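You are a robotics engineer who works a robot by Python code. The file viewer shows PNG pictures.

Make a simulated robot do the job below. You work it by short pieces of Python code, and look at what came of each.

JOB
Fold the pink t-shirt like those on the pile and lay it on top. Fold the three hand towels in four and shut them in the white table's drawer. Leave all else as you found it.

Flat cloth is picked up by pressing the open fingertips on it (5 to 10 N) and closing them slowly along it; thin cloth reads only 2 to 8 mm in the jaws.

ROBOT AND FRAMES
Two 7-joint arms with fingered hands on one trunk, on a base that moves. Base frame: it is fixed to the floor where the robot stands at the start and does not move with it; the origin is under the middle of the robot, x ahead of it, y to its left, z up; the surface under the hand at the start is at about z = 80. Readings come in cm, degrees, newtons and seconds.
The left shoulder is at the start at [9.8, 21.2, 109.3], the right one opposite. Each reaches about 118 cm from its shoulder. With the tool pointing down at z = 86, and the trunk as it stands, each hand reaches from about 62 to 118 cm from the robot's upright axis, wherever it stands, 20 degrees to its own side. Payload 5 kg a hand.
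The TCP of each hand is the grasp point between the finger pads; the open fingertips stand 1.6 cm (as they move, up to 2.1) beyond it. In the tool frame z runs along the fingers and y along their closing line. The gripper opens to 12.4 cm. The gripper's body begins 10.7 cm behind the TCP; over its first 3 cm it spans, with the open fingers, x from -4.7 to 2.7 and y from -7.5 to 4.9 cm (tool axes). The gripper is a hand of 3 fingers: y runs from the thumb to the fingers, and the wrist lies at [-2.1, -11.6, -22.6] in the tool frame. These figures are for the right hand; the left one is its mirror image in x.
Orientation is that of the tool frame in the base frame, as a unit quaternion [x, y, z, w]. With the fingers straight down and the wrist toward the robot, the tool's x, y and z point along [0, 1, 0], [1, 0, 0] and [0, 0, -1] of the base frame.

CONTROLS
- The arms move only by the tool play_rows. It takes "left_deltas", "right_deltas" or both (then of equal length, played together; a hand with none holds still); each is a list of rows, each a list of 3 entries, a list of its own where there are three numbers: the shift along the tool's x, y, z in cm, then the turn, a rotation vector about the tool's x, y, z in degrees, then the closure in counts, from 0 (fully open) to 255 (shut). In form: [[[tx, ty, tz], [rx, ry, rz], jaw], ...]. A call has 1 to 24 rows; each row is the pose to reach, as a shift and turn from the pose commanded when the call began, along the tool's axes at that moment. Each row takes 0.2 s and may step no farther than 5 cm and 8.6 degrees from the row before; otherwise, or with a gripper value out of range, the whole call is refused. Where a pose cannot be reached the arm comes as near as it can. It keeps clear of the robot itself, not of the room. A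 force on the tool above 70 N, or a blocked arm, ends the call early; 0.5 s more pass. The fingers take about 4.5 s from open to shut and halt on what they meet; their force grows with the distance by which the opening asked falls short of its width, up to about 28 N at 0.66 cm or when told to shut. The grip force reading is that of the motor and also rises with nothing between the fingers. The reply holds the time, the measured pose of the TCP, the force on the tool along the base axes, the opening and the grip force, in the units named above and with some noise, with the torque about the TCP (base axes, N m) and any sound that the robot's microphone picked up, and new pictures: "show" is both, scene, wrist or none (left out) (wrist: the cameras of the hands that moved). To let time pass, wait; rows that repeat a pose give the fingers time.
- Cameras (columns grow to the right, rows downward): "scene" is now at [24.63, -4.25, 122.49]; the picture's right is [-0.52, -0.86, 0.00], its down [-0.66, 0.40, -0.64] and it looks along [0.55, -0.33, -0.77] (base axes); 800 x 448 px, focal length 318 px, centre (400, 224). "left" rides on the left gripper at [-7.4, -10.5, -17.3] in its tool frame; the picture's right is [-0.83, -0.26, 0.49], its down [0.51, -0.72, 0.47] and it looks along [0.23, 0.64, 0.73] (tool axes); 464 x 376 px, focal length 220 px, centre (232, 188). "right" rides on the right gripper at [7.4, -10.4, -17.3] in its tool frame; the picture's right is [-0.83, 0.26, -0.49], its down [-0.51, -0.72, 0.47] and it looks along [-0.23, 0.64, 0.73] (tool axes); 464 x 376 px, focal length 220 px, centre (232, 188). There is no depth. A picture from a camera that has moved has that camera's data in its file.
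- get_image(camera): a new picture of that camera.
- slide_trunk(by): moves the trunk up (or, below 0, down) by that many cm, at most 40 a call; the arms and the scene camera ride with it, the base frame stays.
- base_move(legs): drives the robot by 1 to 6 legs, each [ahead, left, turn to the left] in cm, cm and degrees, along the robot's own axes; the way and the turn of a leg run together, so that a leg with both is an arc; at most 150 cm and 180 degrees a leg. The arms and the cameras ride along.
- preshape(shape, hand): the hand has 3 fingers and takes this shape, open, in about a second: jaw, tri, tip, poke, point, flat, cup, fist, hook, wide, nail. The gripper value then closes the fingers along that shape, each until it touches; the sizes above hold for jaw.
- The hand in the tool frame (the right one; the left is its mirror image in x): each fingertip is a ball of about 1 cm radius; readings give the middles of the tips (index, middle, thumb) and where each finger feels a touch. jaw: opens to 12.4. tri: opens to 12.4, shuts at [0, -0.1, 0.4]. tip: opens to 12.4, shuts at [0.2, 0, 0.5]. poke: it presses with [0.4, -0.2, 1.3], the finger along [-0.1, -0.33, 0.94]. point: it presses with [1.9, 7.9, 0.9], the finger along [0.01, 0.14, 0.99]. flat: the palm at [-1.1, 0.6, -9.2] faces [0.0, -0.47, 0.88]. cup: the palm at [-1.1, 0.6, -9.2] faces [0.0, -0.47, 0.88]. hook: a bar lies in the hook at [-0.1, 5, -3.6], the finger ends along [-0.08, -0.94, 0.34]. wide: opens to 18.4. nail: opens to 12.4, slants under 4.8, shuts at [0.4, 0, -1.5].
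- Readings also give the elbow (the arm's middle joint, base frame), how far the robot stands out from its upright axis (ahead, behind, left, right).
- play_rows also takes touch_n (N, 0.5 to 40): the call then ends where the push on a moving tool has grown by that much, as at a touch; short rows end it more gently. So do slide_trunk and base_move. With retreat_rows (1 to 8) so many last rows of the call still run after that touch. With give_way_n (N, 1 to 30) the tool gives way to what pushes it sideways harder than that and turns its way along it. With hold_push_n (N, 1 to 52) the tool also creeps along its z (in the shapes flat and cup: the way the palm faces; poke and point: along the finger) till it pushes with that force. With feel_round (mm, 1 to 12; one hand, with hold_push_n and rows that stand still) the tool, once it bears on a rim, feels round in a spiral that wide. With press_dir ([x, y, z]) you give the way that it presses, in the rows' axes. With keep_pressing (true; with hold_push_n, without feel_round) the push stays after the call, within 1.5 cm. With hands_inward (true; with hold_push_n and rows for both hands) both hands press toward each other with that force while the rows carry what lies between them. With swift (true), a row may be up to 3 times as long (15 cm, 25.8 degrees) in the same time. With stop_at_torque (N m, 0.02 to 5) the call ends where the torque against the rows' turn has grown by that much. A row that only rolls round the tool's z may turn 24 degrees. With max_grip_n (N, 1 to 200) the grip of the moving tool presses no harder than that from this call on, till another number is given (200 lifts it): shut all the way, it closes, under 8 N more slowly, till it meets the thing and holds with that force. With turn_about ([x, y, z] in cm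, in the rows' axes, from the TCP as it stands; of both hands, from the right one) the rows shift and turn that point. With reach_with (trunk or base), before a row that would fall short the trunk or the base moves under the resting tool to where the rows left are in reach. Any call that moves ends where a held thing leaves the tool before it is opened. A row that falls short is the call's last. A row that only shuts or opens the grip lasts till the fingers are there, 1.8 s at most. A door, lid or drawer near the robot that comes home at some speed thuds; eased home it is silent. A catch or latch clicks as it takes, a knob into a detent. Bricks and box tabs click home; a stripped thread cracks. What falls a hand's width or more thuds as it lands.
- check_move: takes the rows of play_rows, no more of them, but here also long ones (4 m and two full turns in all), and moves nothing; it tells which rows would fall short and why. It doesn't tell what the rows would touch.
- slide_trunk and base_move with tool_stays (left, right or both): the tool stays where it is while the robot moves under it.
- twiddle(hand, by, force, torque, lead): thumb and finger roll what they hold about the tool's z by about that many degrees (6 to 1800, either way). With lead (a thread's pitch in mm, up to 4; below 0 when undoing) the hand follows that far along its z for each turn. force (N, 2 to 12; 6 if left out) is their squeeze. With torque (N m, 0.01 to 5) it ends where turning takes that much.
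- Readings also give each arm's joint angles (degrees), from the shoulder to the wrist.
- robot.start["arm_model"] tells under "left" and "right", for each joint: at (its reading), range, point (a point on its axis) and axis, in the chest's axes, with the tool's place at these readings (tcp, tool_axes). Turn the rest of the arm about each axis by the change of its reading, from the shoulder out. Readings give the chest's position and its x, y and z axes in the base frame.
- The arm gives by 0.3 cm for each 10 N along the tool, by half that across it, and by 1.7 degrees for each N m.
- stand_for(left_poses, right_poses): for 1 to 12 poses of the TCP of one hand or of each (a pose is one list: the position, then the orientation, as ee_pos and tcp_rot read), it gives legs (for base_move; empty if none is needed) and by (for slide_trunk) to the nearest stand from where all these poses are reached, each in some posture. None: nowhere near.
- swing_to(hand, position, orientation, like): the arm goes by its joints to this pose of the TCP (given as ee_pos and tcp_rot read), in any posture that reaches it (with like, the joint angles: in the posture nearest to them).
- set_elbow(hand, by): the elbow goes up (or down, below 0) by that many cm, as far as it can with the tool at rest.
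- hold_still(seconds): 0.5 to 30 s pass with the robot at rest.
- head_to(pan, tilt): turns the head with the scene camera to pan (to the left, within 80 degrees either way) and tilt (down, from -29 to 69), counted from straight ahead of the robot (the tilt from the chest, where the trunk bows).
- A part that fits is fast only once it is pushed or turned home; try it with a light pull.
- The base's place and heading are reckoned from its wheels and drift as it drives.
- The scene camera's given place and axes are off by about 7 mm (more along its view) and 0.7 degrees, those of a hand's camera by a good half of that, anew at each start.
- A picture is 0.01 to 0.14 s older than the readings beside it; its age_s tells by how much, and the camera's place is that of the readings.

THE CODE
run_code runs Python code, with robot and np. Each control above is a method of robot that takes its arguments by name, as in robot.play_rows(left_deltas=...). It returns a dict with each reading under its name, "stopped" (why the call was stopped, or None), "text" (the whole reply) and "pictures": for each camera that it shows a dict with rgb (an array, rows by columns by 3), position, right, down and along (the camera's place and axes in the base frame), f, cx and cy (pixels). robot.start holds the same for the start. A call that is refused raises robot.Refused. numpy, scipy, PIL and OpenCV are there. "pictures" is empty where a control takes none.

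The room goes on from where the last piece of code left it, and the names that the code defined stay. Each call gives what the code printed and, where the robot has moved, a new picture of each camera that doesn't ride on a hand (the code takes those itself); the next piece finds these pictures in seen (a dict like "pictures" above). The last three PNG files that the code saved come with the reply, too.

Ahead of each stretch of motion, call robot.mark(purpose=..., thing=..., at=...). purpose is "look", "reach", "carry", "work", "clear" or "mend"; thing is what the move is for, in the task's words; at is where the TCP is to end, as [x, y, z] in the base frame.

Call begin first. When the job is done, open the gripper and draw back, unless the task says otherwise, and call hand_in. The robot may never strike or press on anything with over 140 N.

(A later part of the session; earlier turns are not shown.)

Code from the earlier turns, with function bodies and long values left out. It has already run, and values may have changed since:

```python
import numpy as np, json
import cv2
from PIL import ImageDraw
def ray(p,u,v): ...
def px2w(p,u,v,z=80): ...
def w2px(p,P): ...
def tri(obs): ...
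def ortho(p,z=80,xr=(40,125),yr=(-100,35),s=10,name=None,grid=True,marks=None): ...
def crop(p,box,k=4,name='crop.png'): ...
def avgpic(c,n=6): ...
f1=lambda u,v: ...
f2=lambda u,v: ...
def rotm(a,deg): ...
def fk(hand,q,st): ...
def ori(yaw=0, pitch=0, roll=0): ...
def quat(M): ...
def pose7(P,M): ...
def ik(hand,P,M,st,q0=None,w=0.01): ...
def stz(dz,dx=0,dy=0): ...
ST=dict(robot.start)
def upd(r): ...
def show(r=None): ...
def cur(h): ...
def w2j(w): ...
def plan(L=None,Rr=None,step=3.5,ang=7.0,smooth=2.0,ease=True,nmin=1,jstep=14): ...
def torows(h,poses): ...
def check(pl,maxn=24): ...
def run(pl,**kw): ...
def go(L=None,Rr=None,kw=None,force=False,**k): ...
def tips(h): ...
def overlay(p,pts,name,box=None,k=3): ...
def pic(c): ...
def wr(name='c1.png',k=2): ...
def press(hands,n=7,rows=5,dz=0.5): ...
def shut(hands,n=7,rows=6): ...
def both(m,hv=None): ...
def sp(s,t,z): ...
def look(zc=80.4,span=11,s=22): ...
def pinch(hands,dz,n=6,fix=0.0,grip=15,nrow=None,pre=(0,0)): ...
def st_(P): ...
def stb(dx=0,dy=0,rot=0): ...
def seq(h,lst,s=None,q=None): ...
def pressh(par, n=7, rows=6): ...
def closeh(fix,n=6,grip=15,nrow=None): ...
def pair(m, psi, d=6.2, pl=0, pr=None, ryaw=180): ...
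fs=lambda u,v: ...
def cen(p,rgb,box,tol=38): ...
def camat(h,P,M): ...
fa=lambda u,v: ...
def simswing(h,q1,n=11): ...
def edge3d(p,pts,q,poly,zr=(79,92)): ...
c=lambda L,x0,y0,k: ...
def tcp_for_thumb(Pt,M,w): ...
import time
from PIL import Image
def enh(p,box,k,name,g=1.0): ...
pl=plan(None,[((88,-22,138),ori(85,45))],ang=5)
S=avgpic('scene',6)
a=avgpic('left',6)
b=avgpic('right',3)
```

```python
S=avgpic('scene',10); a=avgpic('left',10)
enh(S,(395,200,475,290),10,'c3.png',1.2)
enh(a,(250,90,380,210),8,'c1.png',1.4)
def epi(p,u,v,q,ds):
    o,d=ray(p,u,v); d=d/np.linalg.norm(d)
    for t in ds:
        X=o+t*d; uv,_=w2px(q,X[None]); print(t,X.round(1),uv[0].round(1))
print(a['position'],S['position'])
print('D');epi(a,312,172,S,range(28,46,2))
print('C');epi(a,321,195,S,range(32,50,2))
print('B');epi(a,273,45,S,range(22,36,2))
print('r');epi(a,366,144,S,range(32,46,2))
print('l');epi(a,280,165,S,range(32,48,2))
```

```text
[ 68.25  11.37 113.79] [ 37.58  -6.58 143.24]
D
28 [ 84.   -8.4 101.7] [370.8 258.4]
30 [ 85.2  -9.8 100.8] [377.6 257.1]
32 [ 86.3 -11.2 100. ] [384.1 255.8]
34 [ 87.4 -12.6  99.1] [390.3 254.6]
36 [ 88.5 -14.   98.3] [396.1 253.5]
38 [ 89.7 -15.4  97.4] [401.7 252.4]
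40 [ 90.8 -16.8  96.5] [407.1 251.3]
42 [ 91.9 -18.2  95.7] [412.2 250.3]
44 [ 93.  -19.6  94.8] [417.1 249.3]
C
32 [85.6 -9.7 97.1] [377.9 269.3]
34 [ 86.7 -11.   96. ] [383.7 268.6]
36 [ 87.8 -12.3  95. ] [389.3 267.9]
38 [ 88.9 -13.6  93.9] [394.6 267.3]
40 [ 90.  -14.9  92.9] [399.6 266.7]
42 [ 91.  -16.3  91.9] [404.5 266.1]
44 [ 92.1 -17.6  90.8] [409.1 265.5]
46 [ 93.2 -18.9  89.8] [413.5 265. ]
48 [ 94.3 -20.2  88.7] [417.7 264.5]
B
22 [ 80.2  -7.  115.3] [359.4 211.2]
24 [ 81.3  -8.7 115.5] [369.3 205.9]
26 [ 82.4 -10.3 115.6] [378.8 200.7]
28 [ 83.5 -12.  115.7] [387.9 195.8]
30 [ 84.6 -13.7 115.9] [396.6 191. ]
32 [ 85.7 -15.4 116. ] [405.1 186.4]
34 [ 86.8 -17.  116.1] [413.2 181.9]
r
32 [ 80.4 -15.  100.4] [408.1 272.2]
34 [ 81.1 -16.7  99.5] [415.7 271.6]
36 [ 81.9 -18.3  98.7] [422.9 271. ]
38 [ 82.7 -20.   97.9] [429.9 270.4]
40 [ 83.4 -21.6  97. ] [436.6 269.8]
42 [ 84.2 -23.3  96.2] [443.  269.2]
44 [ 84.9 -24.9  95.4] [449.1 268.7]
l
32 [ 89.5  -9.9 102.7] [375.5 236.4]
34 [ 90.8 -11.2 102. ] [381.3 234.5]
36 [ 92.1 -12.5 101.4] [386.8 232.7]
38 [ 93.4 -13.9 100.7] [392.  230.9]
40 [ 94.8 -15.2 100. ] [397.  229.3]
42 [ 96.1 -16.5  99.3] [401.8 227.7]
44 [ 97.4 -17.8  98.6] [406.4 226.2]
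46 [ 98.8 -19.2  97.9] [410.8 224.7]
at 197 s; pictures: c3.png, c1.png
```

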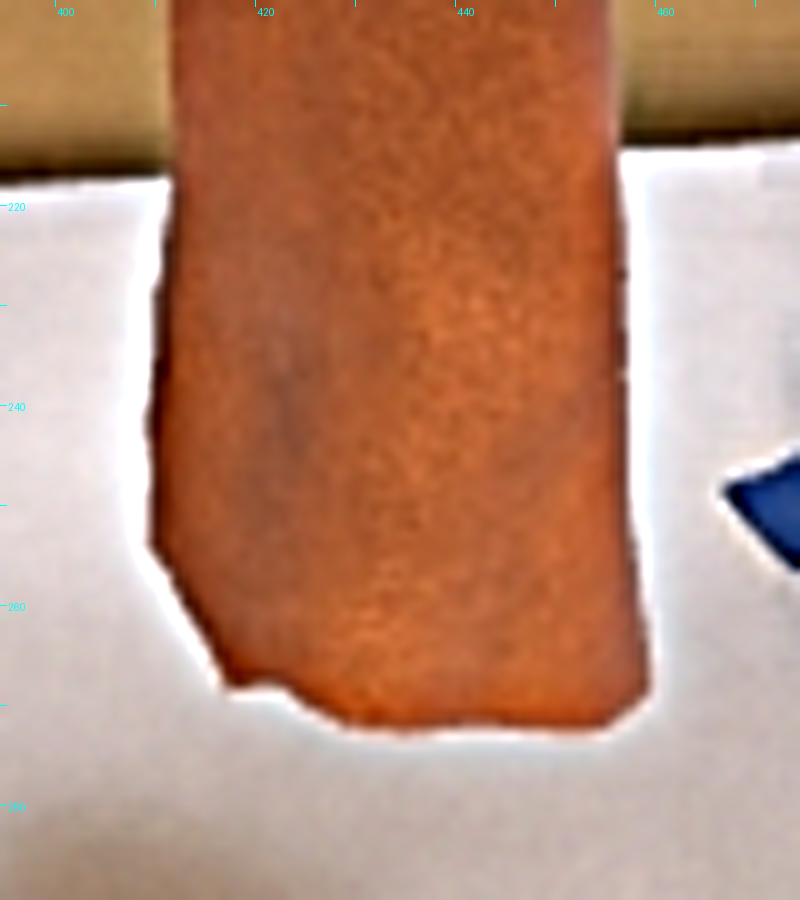

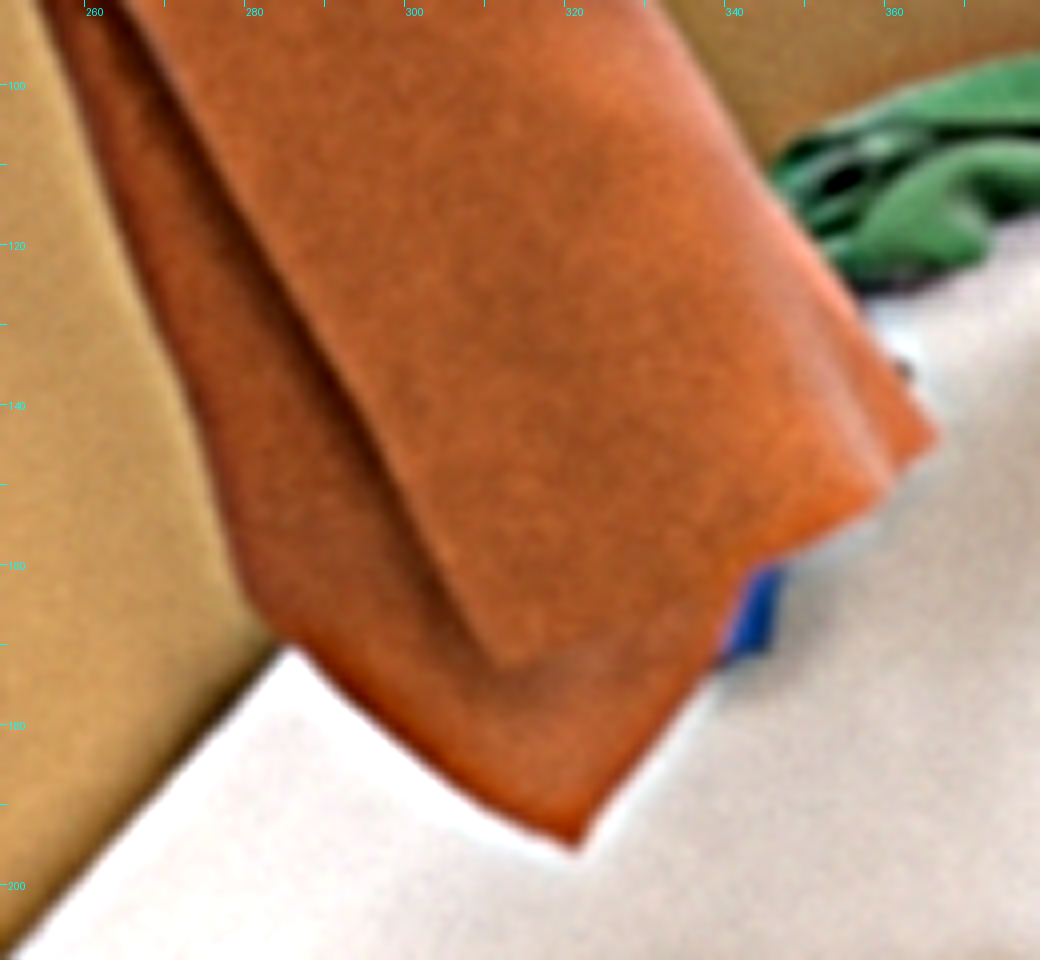

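```python
Dp,res=tri([(a,312.5,172.5),(S,409.5,253.5)]); print(Dp,res)
Cp,res=tri([(a,321.5,195.5),(S,417,268)]); print(Cp,res)
print(tri([(a,273,45),(S,422,180)]))
for uv in [(312.5,172.5),(326,166),(342,159),(358,151),(366,144)]:
    print(uv,px2w(a,*uv,Dp[2]).round(1))
for uv in [(409.5,253.5),(413,260),(420,267),(428,271),(445,272),(455,272),(459,268)]:
    print(uv,px2w(S,*uv,Dp[2]).round(1))
M=ori(-45,0,-80); print(M.round(2))
M=ori(-45,0,80); print(M.round(2))
```

```text
[ 91.01685455 -17.35176599  95.90780652] [np.float64(0.23898341586576405), np.float64(0.23898341586574515)]
[ 93.70667494 -19.84496438  88.61803618] [np.float64(0.351826040476515), np.float64(0.35182604047651733)]
(array([ 87.73166441, -18.73313517, 116.1098155 ]), [np.float64(0.22400387714475925), np.float64(0.2240038771447552)])
(312.5, 172.5) [ 91.4 -17.6  95.9]
(326, 166) [ 89.5 -19.   95.9]
(342, 159) [ 87.2 -20.4  95.9]
(358, 151) [ 85.1 -22.   95.9]
(366, 144) [ 84.4 -23.9  95.9]
(409.5, 253.5) [ 90.7 -17.3  95.9]
(413, 260) [ 88.4 -17.7  95.9]
(420, 267) [ 86.  -18.7  95.9]
(428, 271) [ 84.5 -20.1  95.9]
(445, 272) [ 83.6 -23.6  95.9]
(455, 272) [ 83.2 -25.7  95.9]
(459, 268) [ 84.2 -26.9  95.9]
[[ 0.12  0.71 -0.7 ]
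 [ 0.12 -0.71 -0.7 ]
 [-0.98  0.   -0.17]]
[[ 0.12  0.71  0.7 ]
 [ 0.12 -0.71  0.7 ]
 [ 0.98  0.   -0.17]]
at 197 s; pictures: none, as the robot has not moved
```

```python
Mg=ori(-48,0,-82)
G=np.array([88.8,-18.6,98.7])-0.4*Mg[:,2]-0.2*Mg[:,1]
P0=G-7.5*Mg[:,2]
print(G,P0)
robot.mark(purpose='reach',thing='orange hand towel',at=list(G.round(1)))
r=go([((94,-5,102),ori(-47,8,-55),w2j(3.6)),(P0,Mg,w2j(3.6))],None)
S=avgpic('scene',6); a=avgpic('left',6)
enh(S,(340,190,480,300),7,'c3.png',1.2)
enh(a,(160,100,400,320),4,'c1.png',1.3)
print(tips('left').round(1))
```

```text
[ 88.96053892 -18.18632357  98.75566924] [ 94.47988335 -13.21668352  99.7994675 ]
left [94.43, -13.26, 99.76] F [-0.4, -0.3, 0.3] w 3.63 g 0.1 q [80.8, 15.7, -49.2, 53.1, 129.7, -76.4, -2.4] el [62.41, 26.6, 102.51]
right [88.06, -21.92, 138.01] F [-0.1, 0.3, 0.6] w 0.53 g 20.3 q [107.0, 53.8, -54.2, 87.8, 146.9, -63.9, -52.0] el [53.02, -62.99, 124.59]
[[ 95.7 -15.7 100.6]
 [ 96.1 -15.5  98.1]
 [ 92.4 -11.4  99.7]]
at 201 s; pictures: scene, c3.png, c1.png
```

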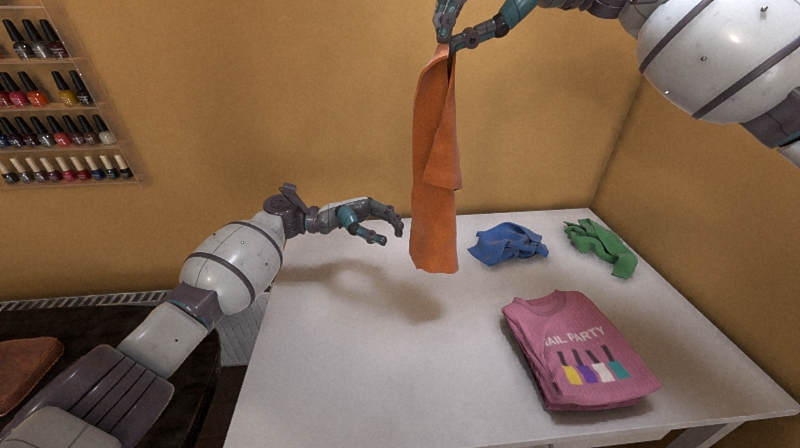

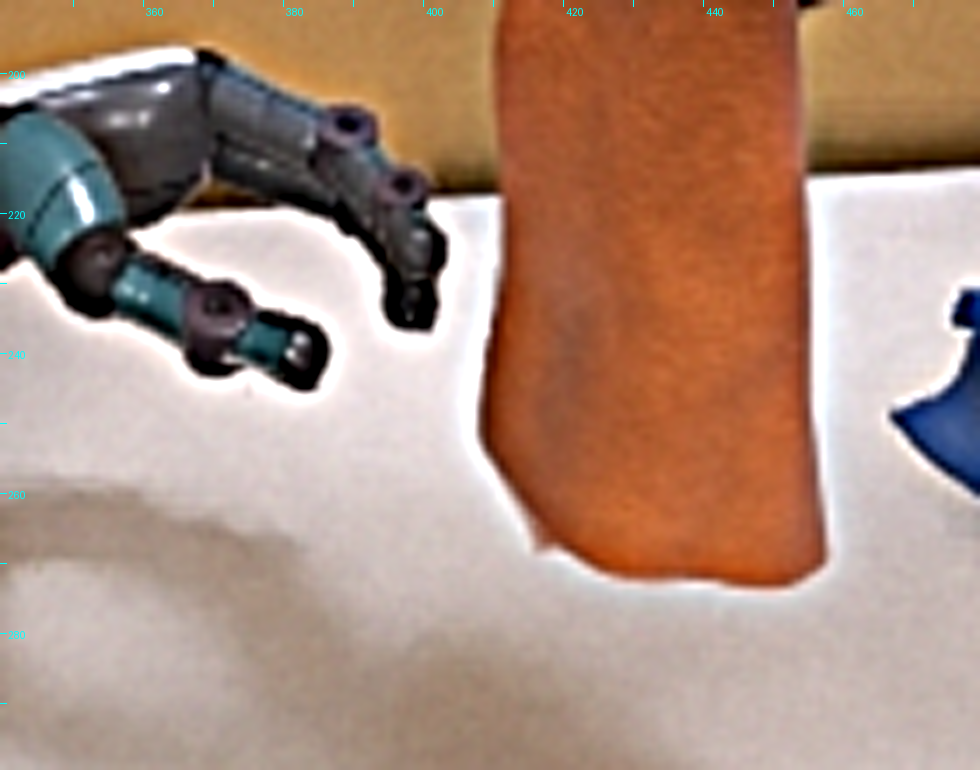

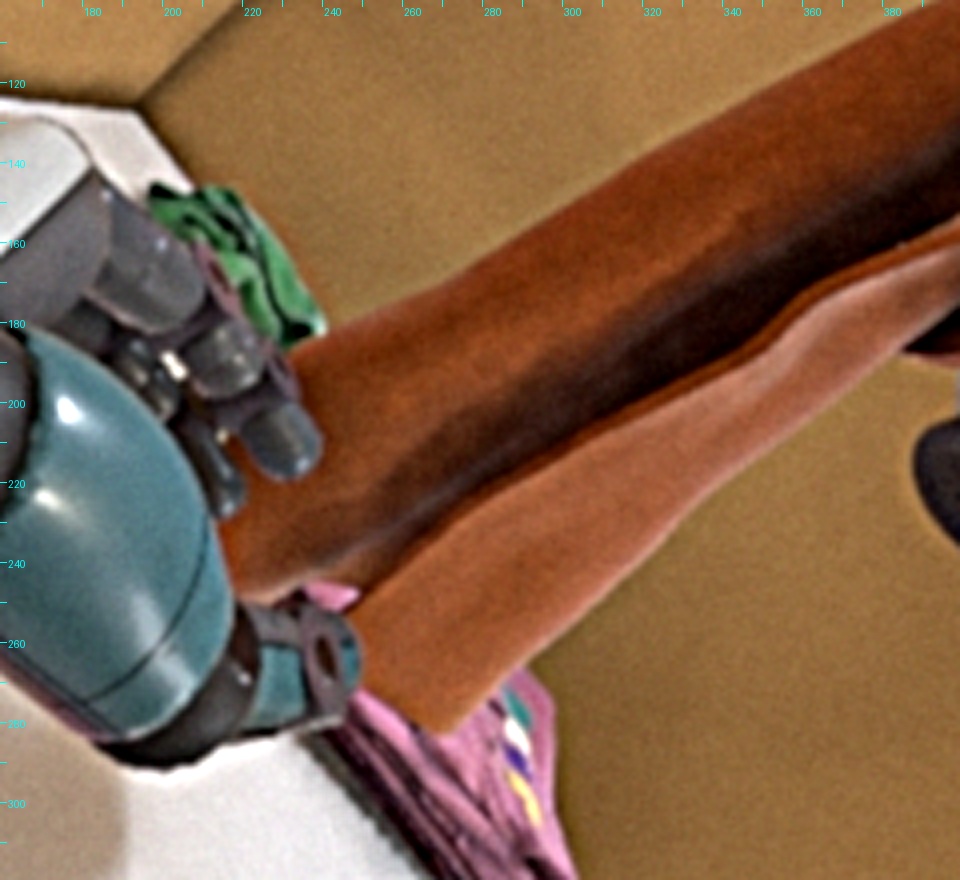

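```python
def hitplane(p,u,v,q,u2,v2,u3,v3):
    o,d=ray(p,u,v); o2,d2=ray(q,u2,v2); _,d3=ray(q,u3,v3); n=np.cross(d2,d3); t=(o2-o)@n/(d@n); return o+t*d
for uv in [(250,250),(262,238),(280,224),(310,207)]:
    X=hitplane(a,*uv,S,408,250,411,220); print(uv,X.round(1),((X-G)@Mg).round(1))
print(((Dp-G)@Mg).round(1))
ft=np.array(ST['left_fingertips'])
pts=[G+Mg@t for t in ft]+[G-3*Mg[:,2]+Mg@t for t in ft]
overlay(a,pts+[Dp],'c1.png',(160,100,400,320),4)
overlay(S,pts+[Dp]+list(tips('left')),'c3.png',(340,190,480,300),7)
```

```text
(250, 250) [ 90.4 -17.   98.6] [ 0.4  0.1 -1.8]
(262, 238) [ 90.7 -17.2 100.6] [-1.5  0.5 -2.2]
(280, 224) [ 90.9 -17.5 103.2] [-4.1  0.8 -2.5]
(310, 207) [ 90.7 -17.7 106.8] [-7.8  0.8 -2.7]
[ 3.1  0.8 -1.7]
at 201 s; pictures: c1.png, c3.png
```

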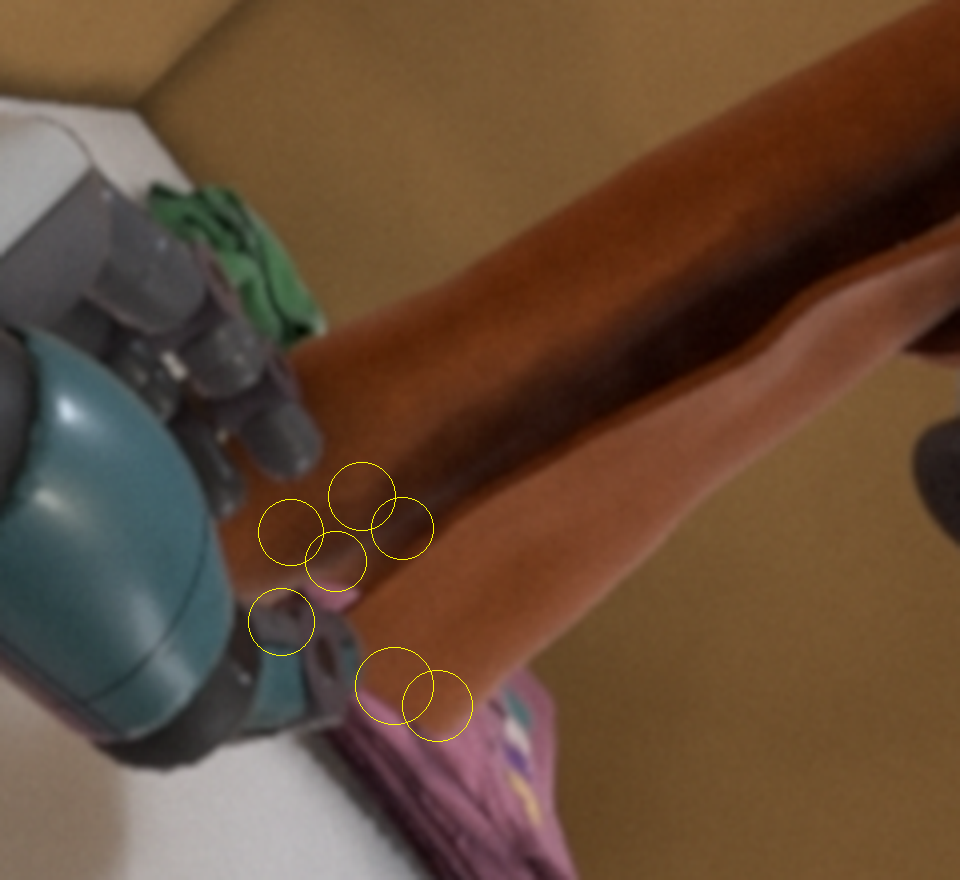

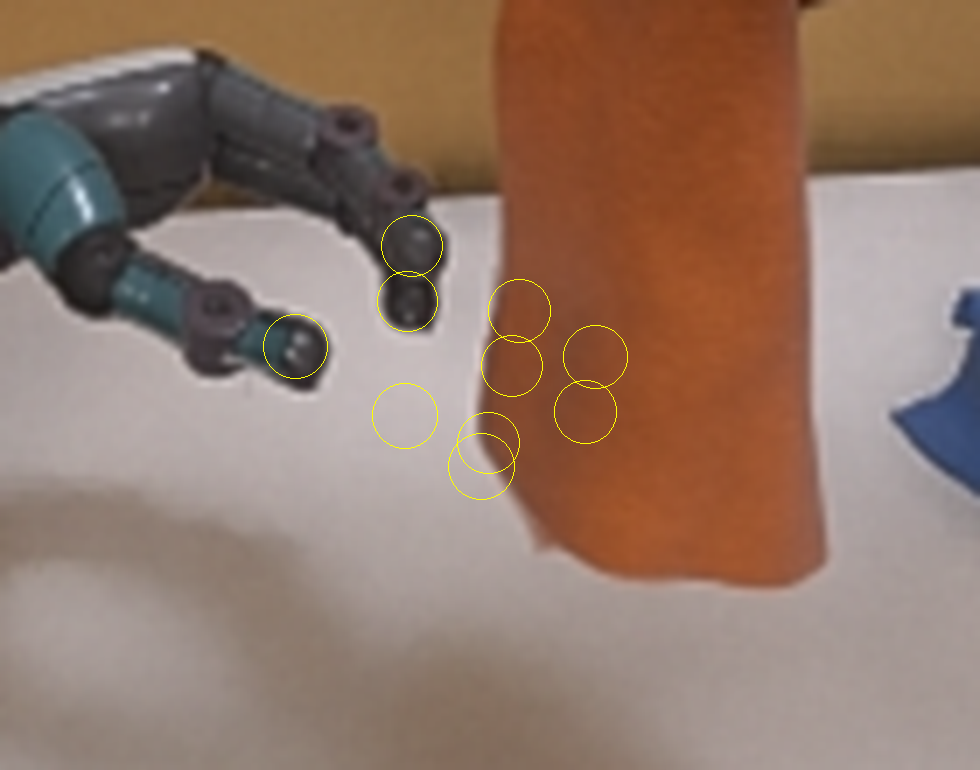

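```python
G2=G+0.2*Mg[:,1]+0.3*Mg[:,2]
r=go([(G2,Mg)],None,step=1.8)
r=closeh({'left':0},n=0,grip=20)
S=avgpic('scene',3); a=avgpic('left',3)
enh(S,(340,190,480,300),7,'c3.png',1.2)
enh(a,(160,100,400,320),4,'c1.png',1.3)
```

```text
left [88.9, -18.54, 98.76] F [-0.2, -0.5, 0.4] w 3.63 g 0.0 q [75.9, 17.5, -51.4, 66.3, 128.3, -67.0, 2.3] el [59.88, 27.9, 99.11]
right [88.07, -21.96, 138.0] F [0.0, 0.2, 0.6] w 0.53 g 19.9 q [107.0, 53.8, -54.2, 87.7, 146.9, -63.9, -52.0] el [53.01, -63.0, 124.5]
left [88.91, -18.54, 98.75] F [-0.2, -0.1, 0.2] w 0.79 g 20.0 q [75.9, 17.5, -51.4, 66.2, 128.3, -67.0, 2.2] el [59.88, 27.9, 99.11]
right [88.07, -21.97, 137.99] F [-0.1, 0.2, 0.6] w 0.53 g 20.1 q [107.0, 53.8, -54.2, 87.7, 146.9, -63.9, -52.0] el [53.01, -63.0, 124.5]
[('left', [[-0.89, 1.26, 0.44], [1.56, 0.86, 0.28], [-0.1, -0.91, 0.18]])]
at 207 s; pictures: scene, c3.png, c1.png
```

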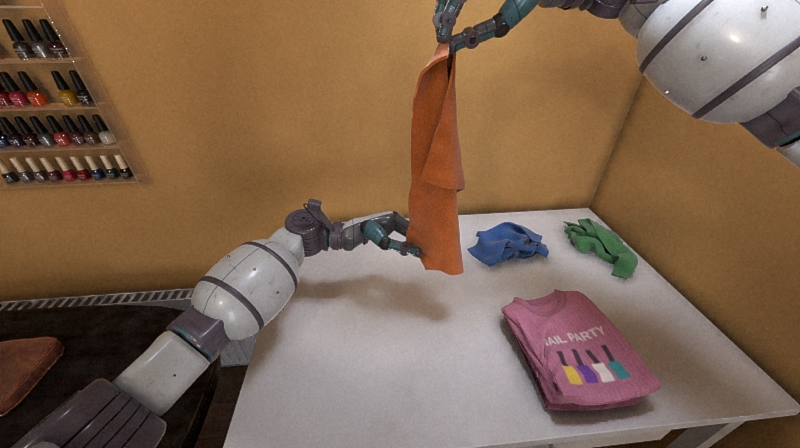

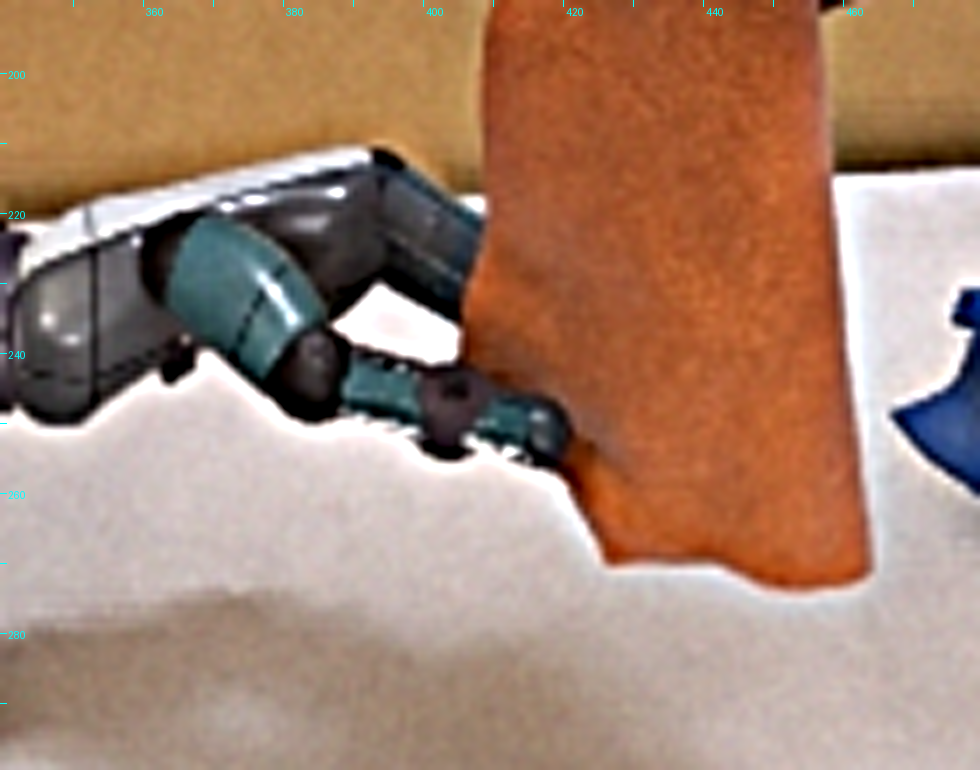

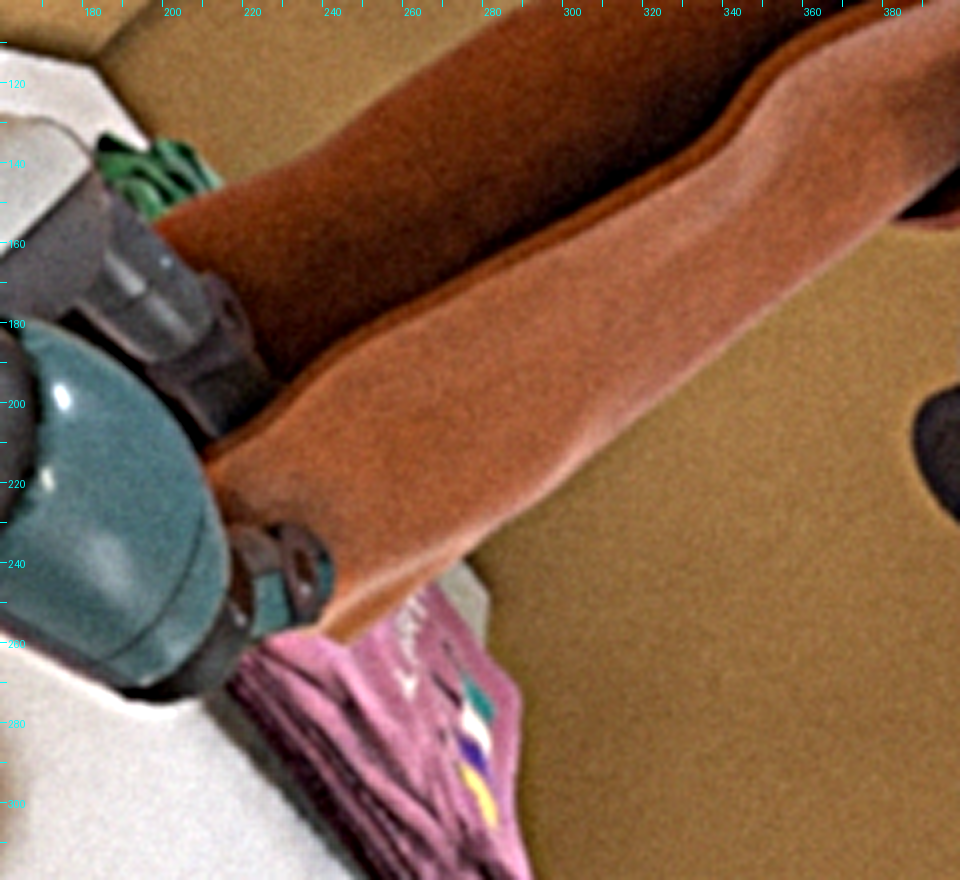

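```python
L=[((87,-4,103),ori(-28,8,-55)),((84,8,110),ori(-8,12,-22)),((82,12,114),ori(0,12,-8))]
Rr=[((87,-24,132),ori(80,42)),((84,-26,121),ori(74,35)),((82,-26.3,114),ori(68,30))]
pl=plan(L,Rr,step=2.6,ang=5.5)
print([round(float(np.linalg.norm(l[0]-r_[0])),1) for l,r_ in zip(pl['left'],pl['right'])])
print(check(pl))
robot.mark(purpose='work',thing='orange hand towel',at=[82,12,114])
r=go(L,Rr,step=2.6,ang=5.5)
time.sleep(1.5)
S=avgpic('scene',3); a,b=wr()
```

```text
[38.8, 37.7, 36.7, 36.0, 35.5, 35.2, 35.0, 34.6, 34.1, 33.7, 33.6, 33.7, 34.1, 34.7, 35.4, 36.0, 36.7, 37.7, 38.3]
(19, 'every row is in reach\nleft fingertips at the last pose, as now bent (base frame): [[83.3, 11.0, 114.0], [83.0, 13.4, 113.7], [81.3, 11.8, 113.8]]\nright fingertips at the last pose, as now bent (base frame): [[81.7, -25.0, 114.2], [83.8, -26.2, 114.2], [81.6, -26.7, 113.6]]')
left [82.04, 11.94, 114.15] F [0.2, -0.5, -0.7] w 0.11 g 19.5 q [97.6, 59.0, -59.9, 131.6, 50.5, -82.0, 68.7] el [48.9, 55.61, 120.11]
right [81.95, -26.41, 114.07] F [-0.3, 1.3, 1.0] w 0.53 g 20.3 q [94.1, 72.6, -63.7, 111.8, 129.5, -43.4, -47.3] el [39.21, -70.78, 121.91]
at 215 s; pictures: scene, c1.png
```

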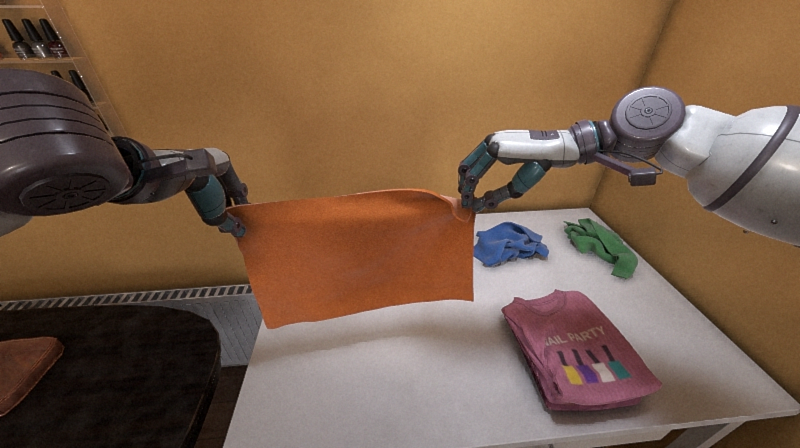

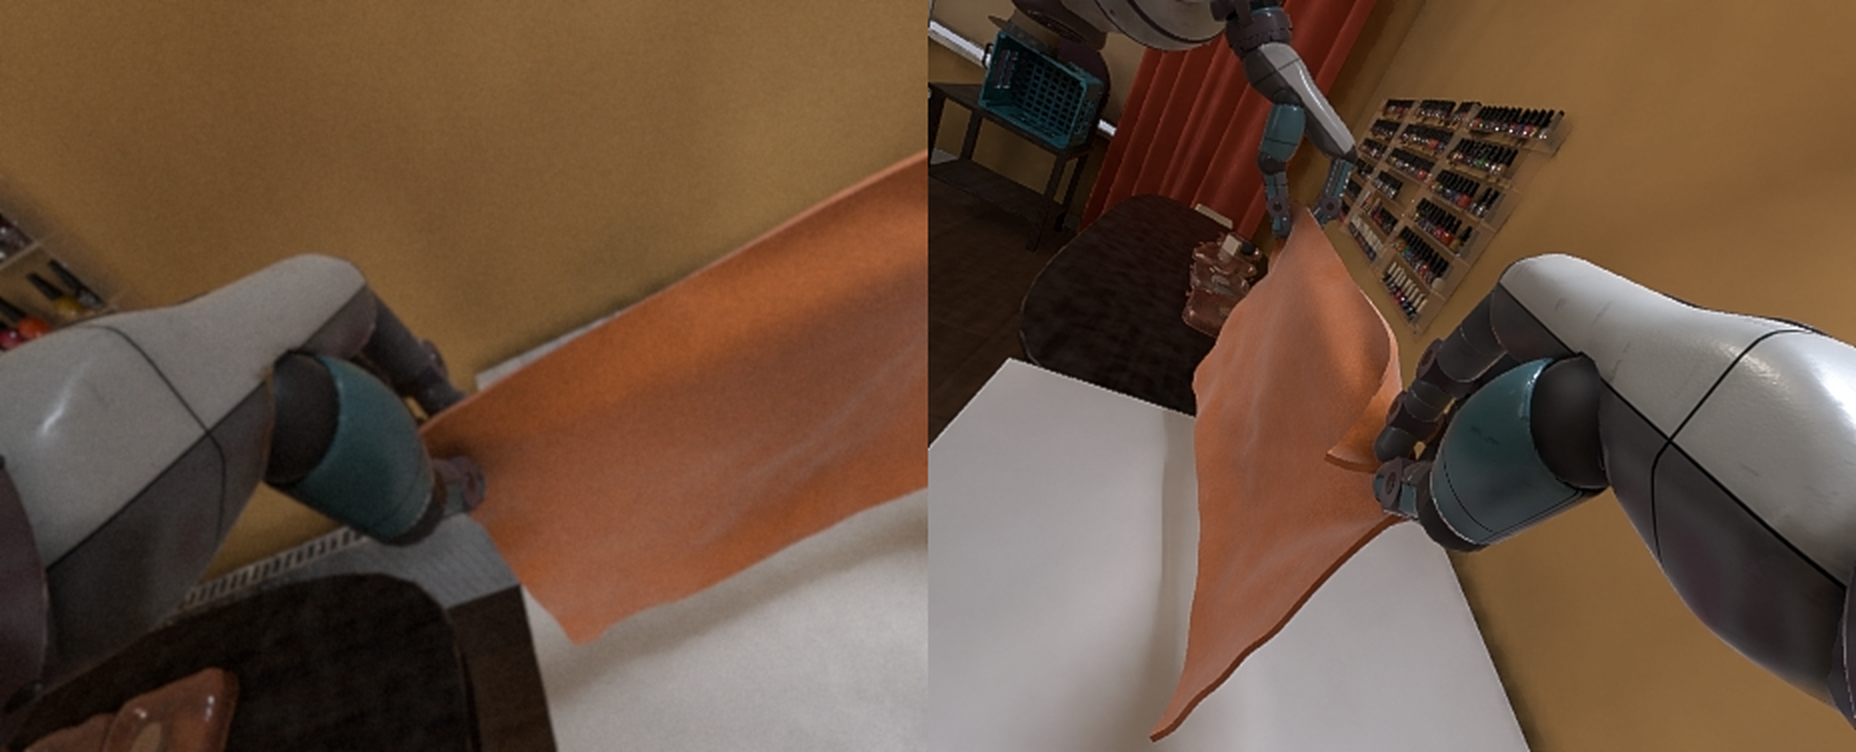

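```python
Bp,res=tri([(b,112,370),(S,473,301)]); print(Bp,res)
Cp,res=tri([(a,292,322),(S,268,328)]); print(Cp,res)
print(np.linalg.norm(Bp-Cp))
print(ST['left_fingertips'],ST['right_fingertips'])
enh(S,(200,160,510,340),5,'c3.png',1.1)
```

```text
[ 78.53386622 -28.12405268  92.22381211] [np.float64(0.43377323970100096), np.float64(0.4337732397009941)]
[81.10039437 12.98134172 89.19899308] [np.float64(0.33106324619056127), np.float64(0.33106324619055827)]
41.296368434976806
[[-0.91, 1.21, 0.58], [1.62, 0.75, 0.39], [0.02, -0.66, 0.22]] [[0.78, 1.09, 0.36], [-1.57, 0.95, 0.26], [0.11, -0.54, 0.26]]
at 215 s; pictures: c3.png
```

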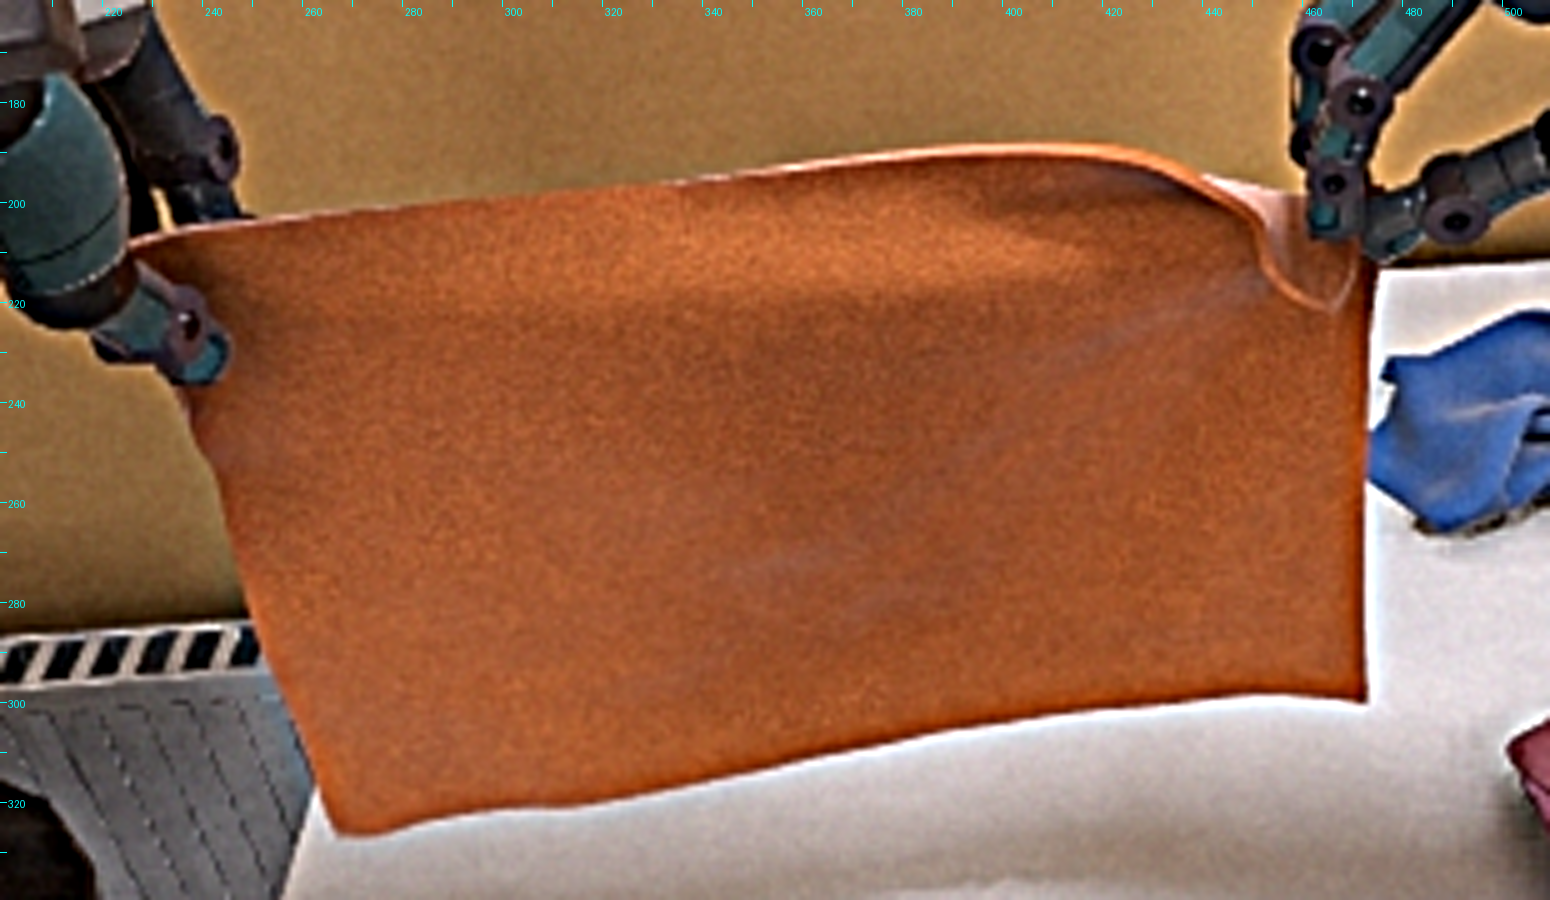

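```python
xs=[83.5,88,94,98.5]; zl=[106.5,102.5,97,92.8]
L=[((x,11.8,z),ori(0,p,-8)) for x,z,p in zip(xs,zl,[8,2,0,0])]
Rr=[((x+0.8,-26.3,z-2.6),ori(68,p)) for x,z,p in zip(xs,zl,[30,28,27,27])]
robot.mark(purpose='work',thing='orange hand towel',at=[98.5,11.8,92.8])
r=go(L,Rr,step=2.2,ang=5.5)
S=avgpic('scene',3); a,b=wr()
ortho(S,80.4,(70,112),(-40,25),16,'c3.png')
```

```text
left [98.52, 11.65, 92.81] F [0.0, -0.6, -0.2] w 0.11 g 20.2 q [88.7, 45.2, -68.2, 98.4, 47.6, -65.8, 55.8] el [55.31, 47.81, 111.99]
right [99.29, -26.23, 90.24] F [0.0, 0.8, 1.0] w 0.53 g 19.8 q [83.7, 49.4, -66.4, 75.9, 130.8, -47.0, -72.4] el [51.91, -60.29, 110.49]
at 219 s; pictures: scene, c1.png, c3.png
```

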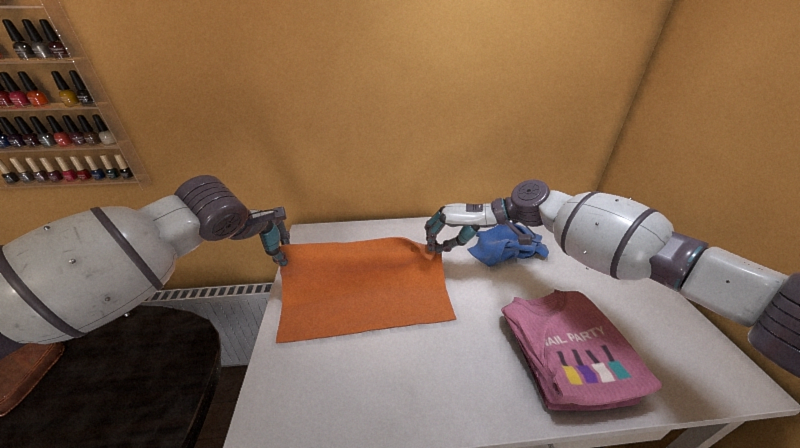

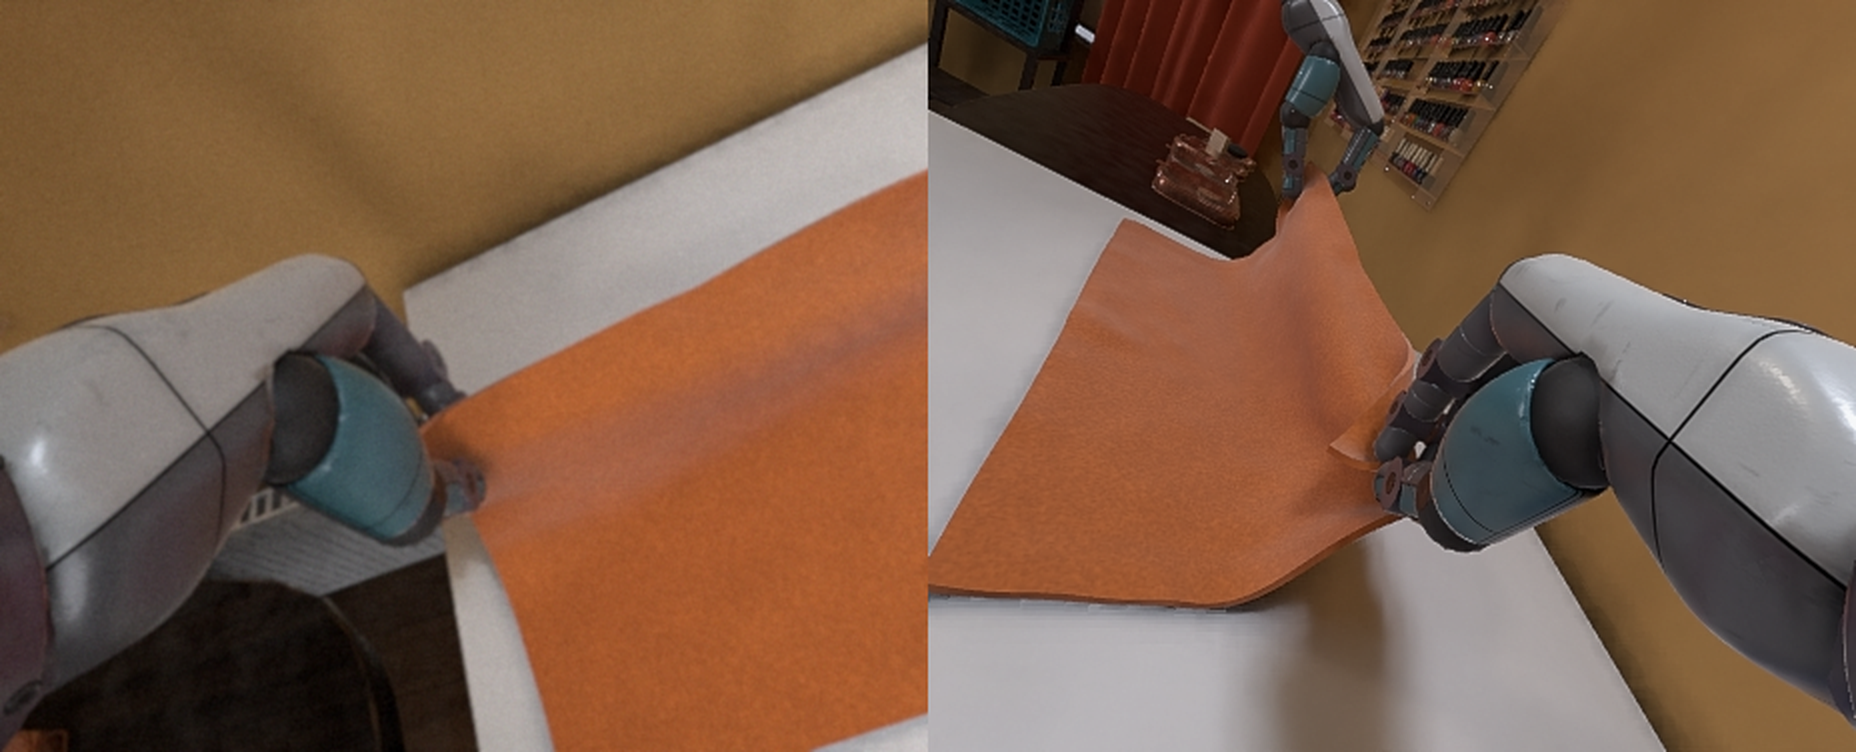

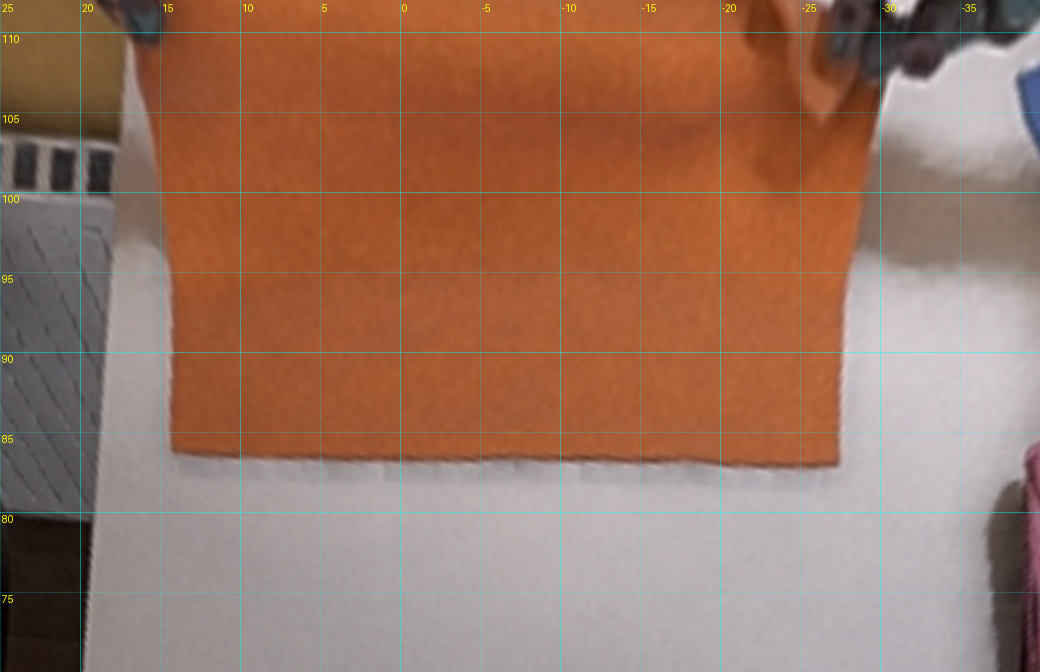

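```python
L=[((x,11.7,z),ori(0,p,-5)) for x,z,p in zip([95,91,88.5,87.4],[91.5,88.3,85.3,82.9],[12,24,32,35])]
Rr=[((x,-26.4,z),ori(68,p)) for x,z,p in zip([96,92.3,89.3,88.0],[89.3,87,85,83.4],[27,26,25,25])]
robot.mark(purpose='work',thing='orange hand towel',at=[87.4,11.7,82.9])
r=go(L,Rr,step=1.8,ang=5.0,smooth=1.0)
S=avgpic('scene',3); a,b=wr()
ortho(S,81,(70,112),(-40,25),16,'c3.png')
```

```text
left [87.35, 11.65, 82.89] F [0.0, 0.6, -0.5] w 0.11 g 20.0 q [61.6, 53.6, -70.1, 118.2, -21.4, -56.4, 91.9] el [41.91, 52.8, 102.39]
right [88.0, -26.43, 83.42] F [0.2, 1.1, 2.1] w 0.53 g 19.6 q [74.3, 58.9, -67.8, 92.2, 128.8, -37.4, -72.5] el [44.19, -65.29, 109.7]
at 222 s; pictures: scene, c1.png, c3.png
```

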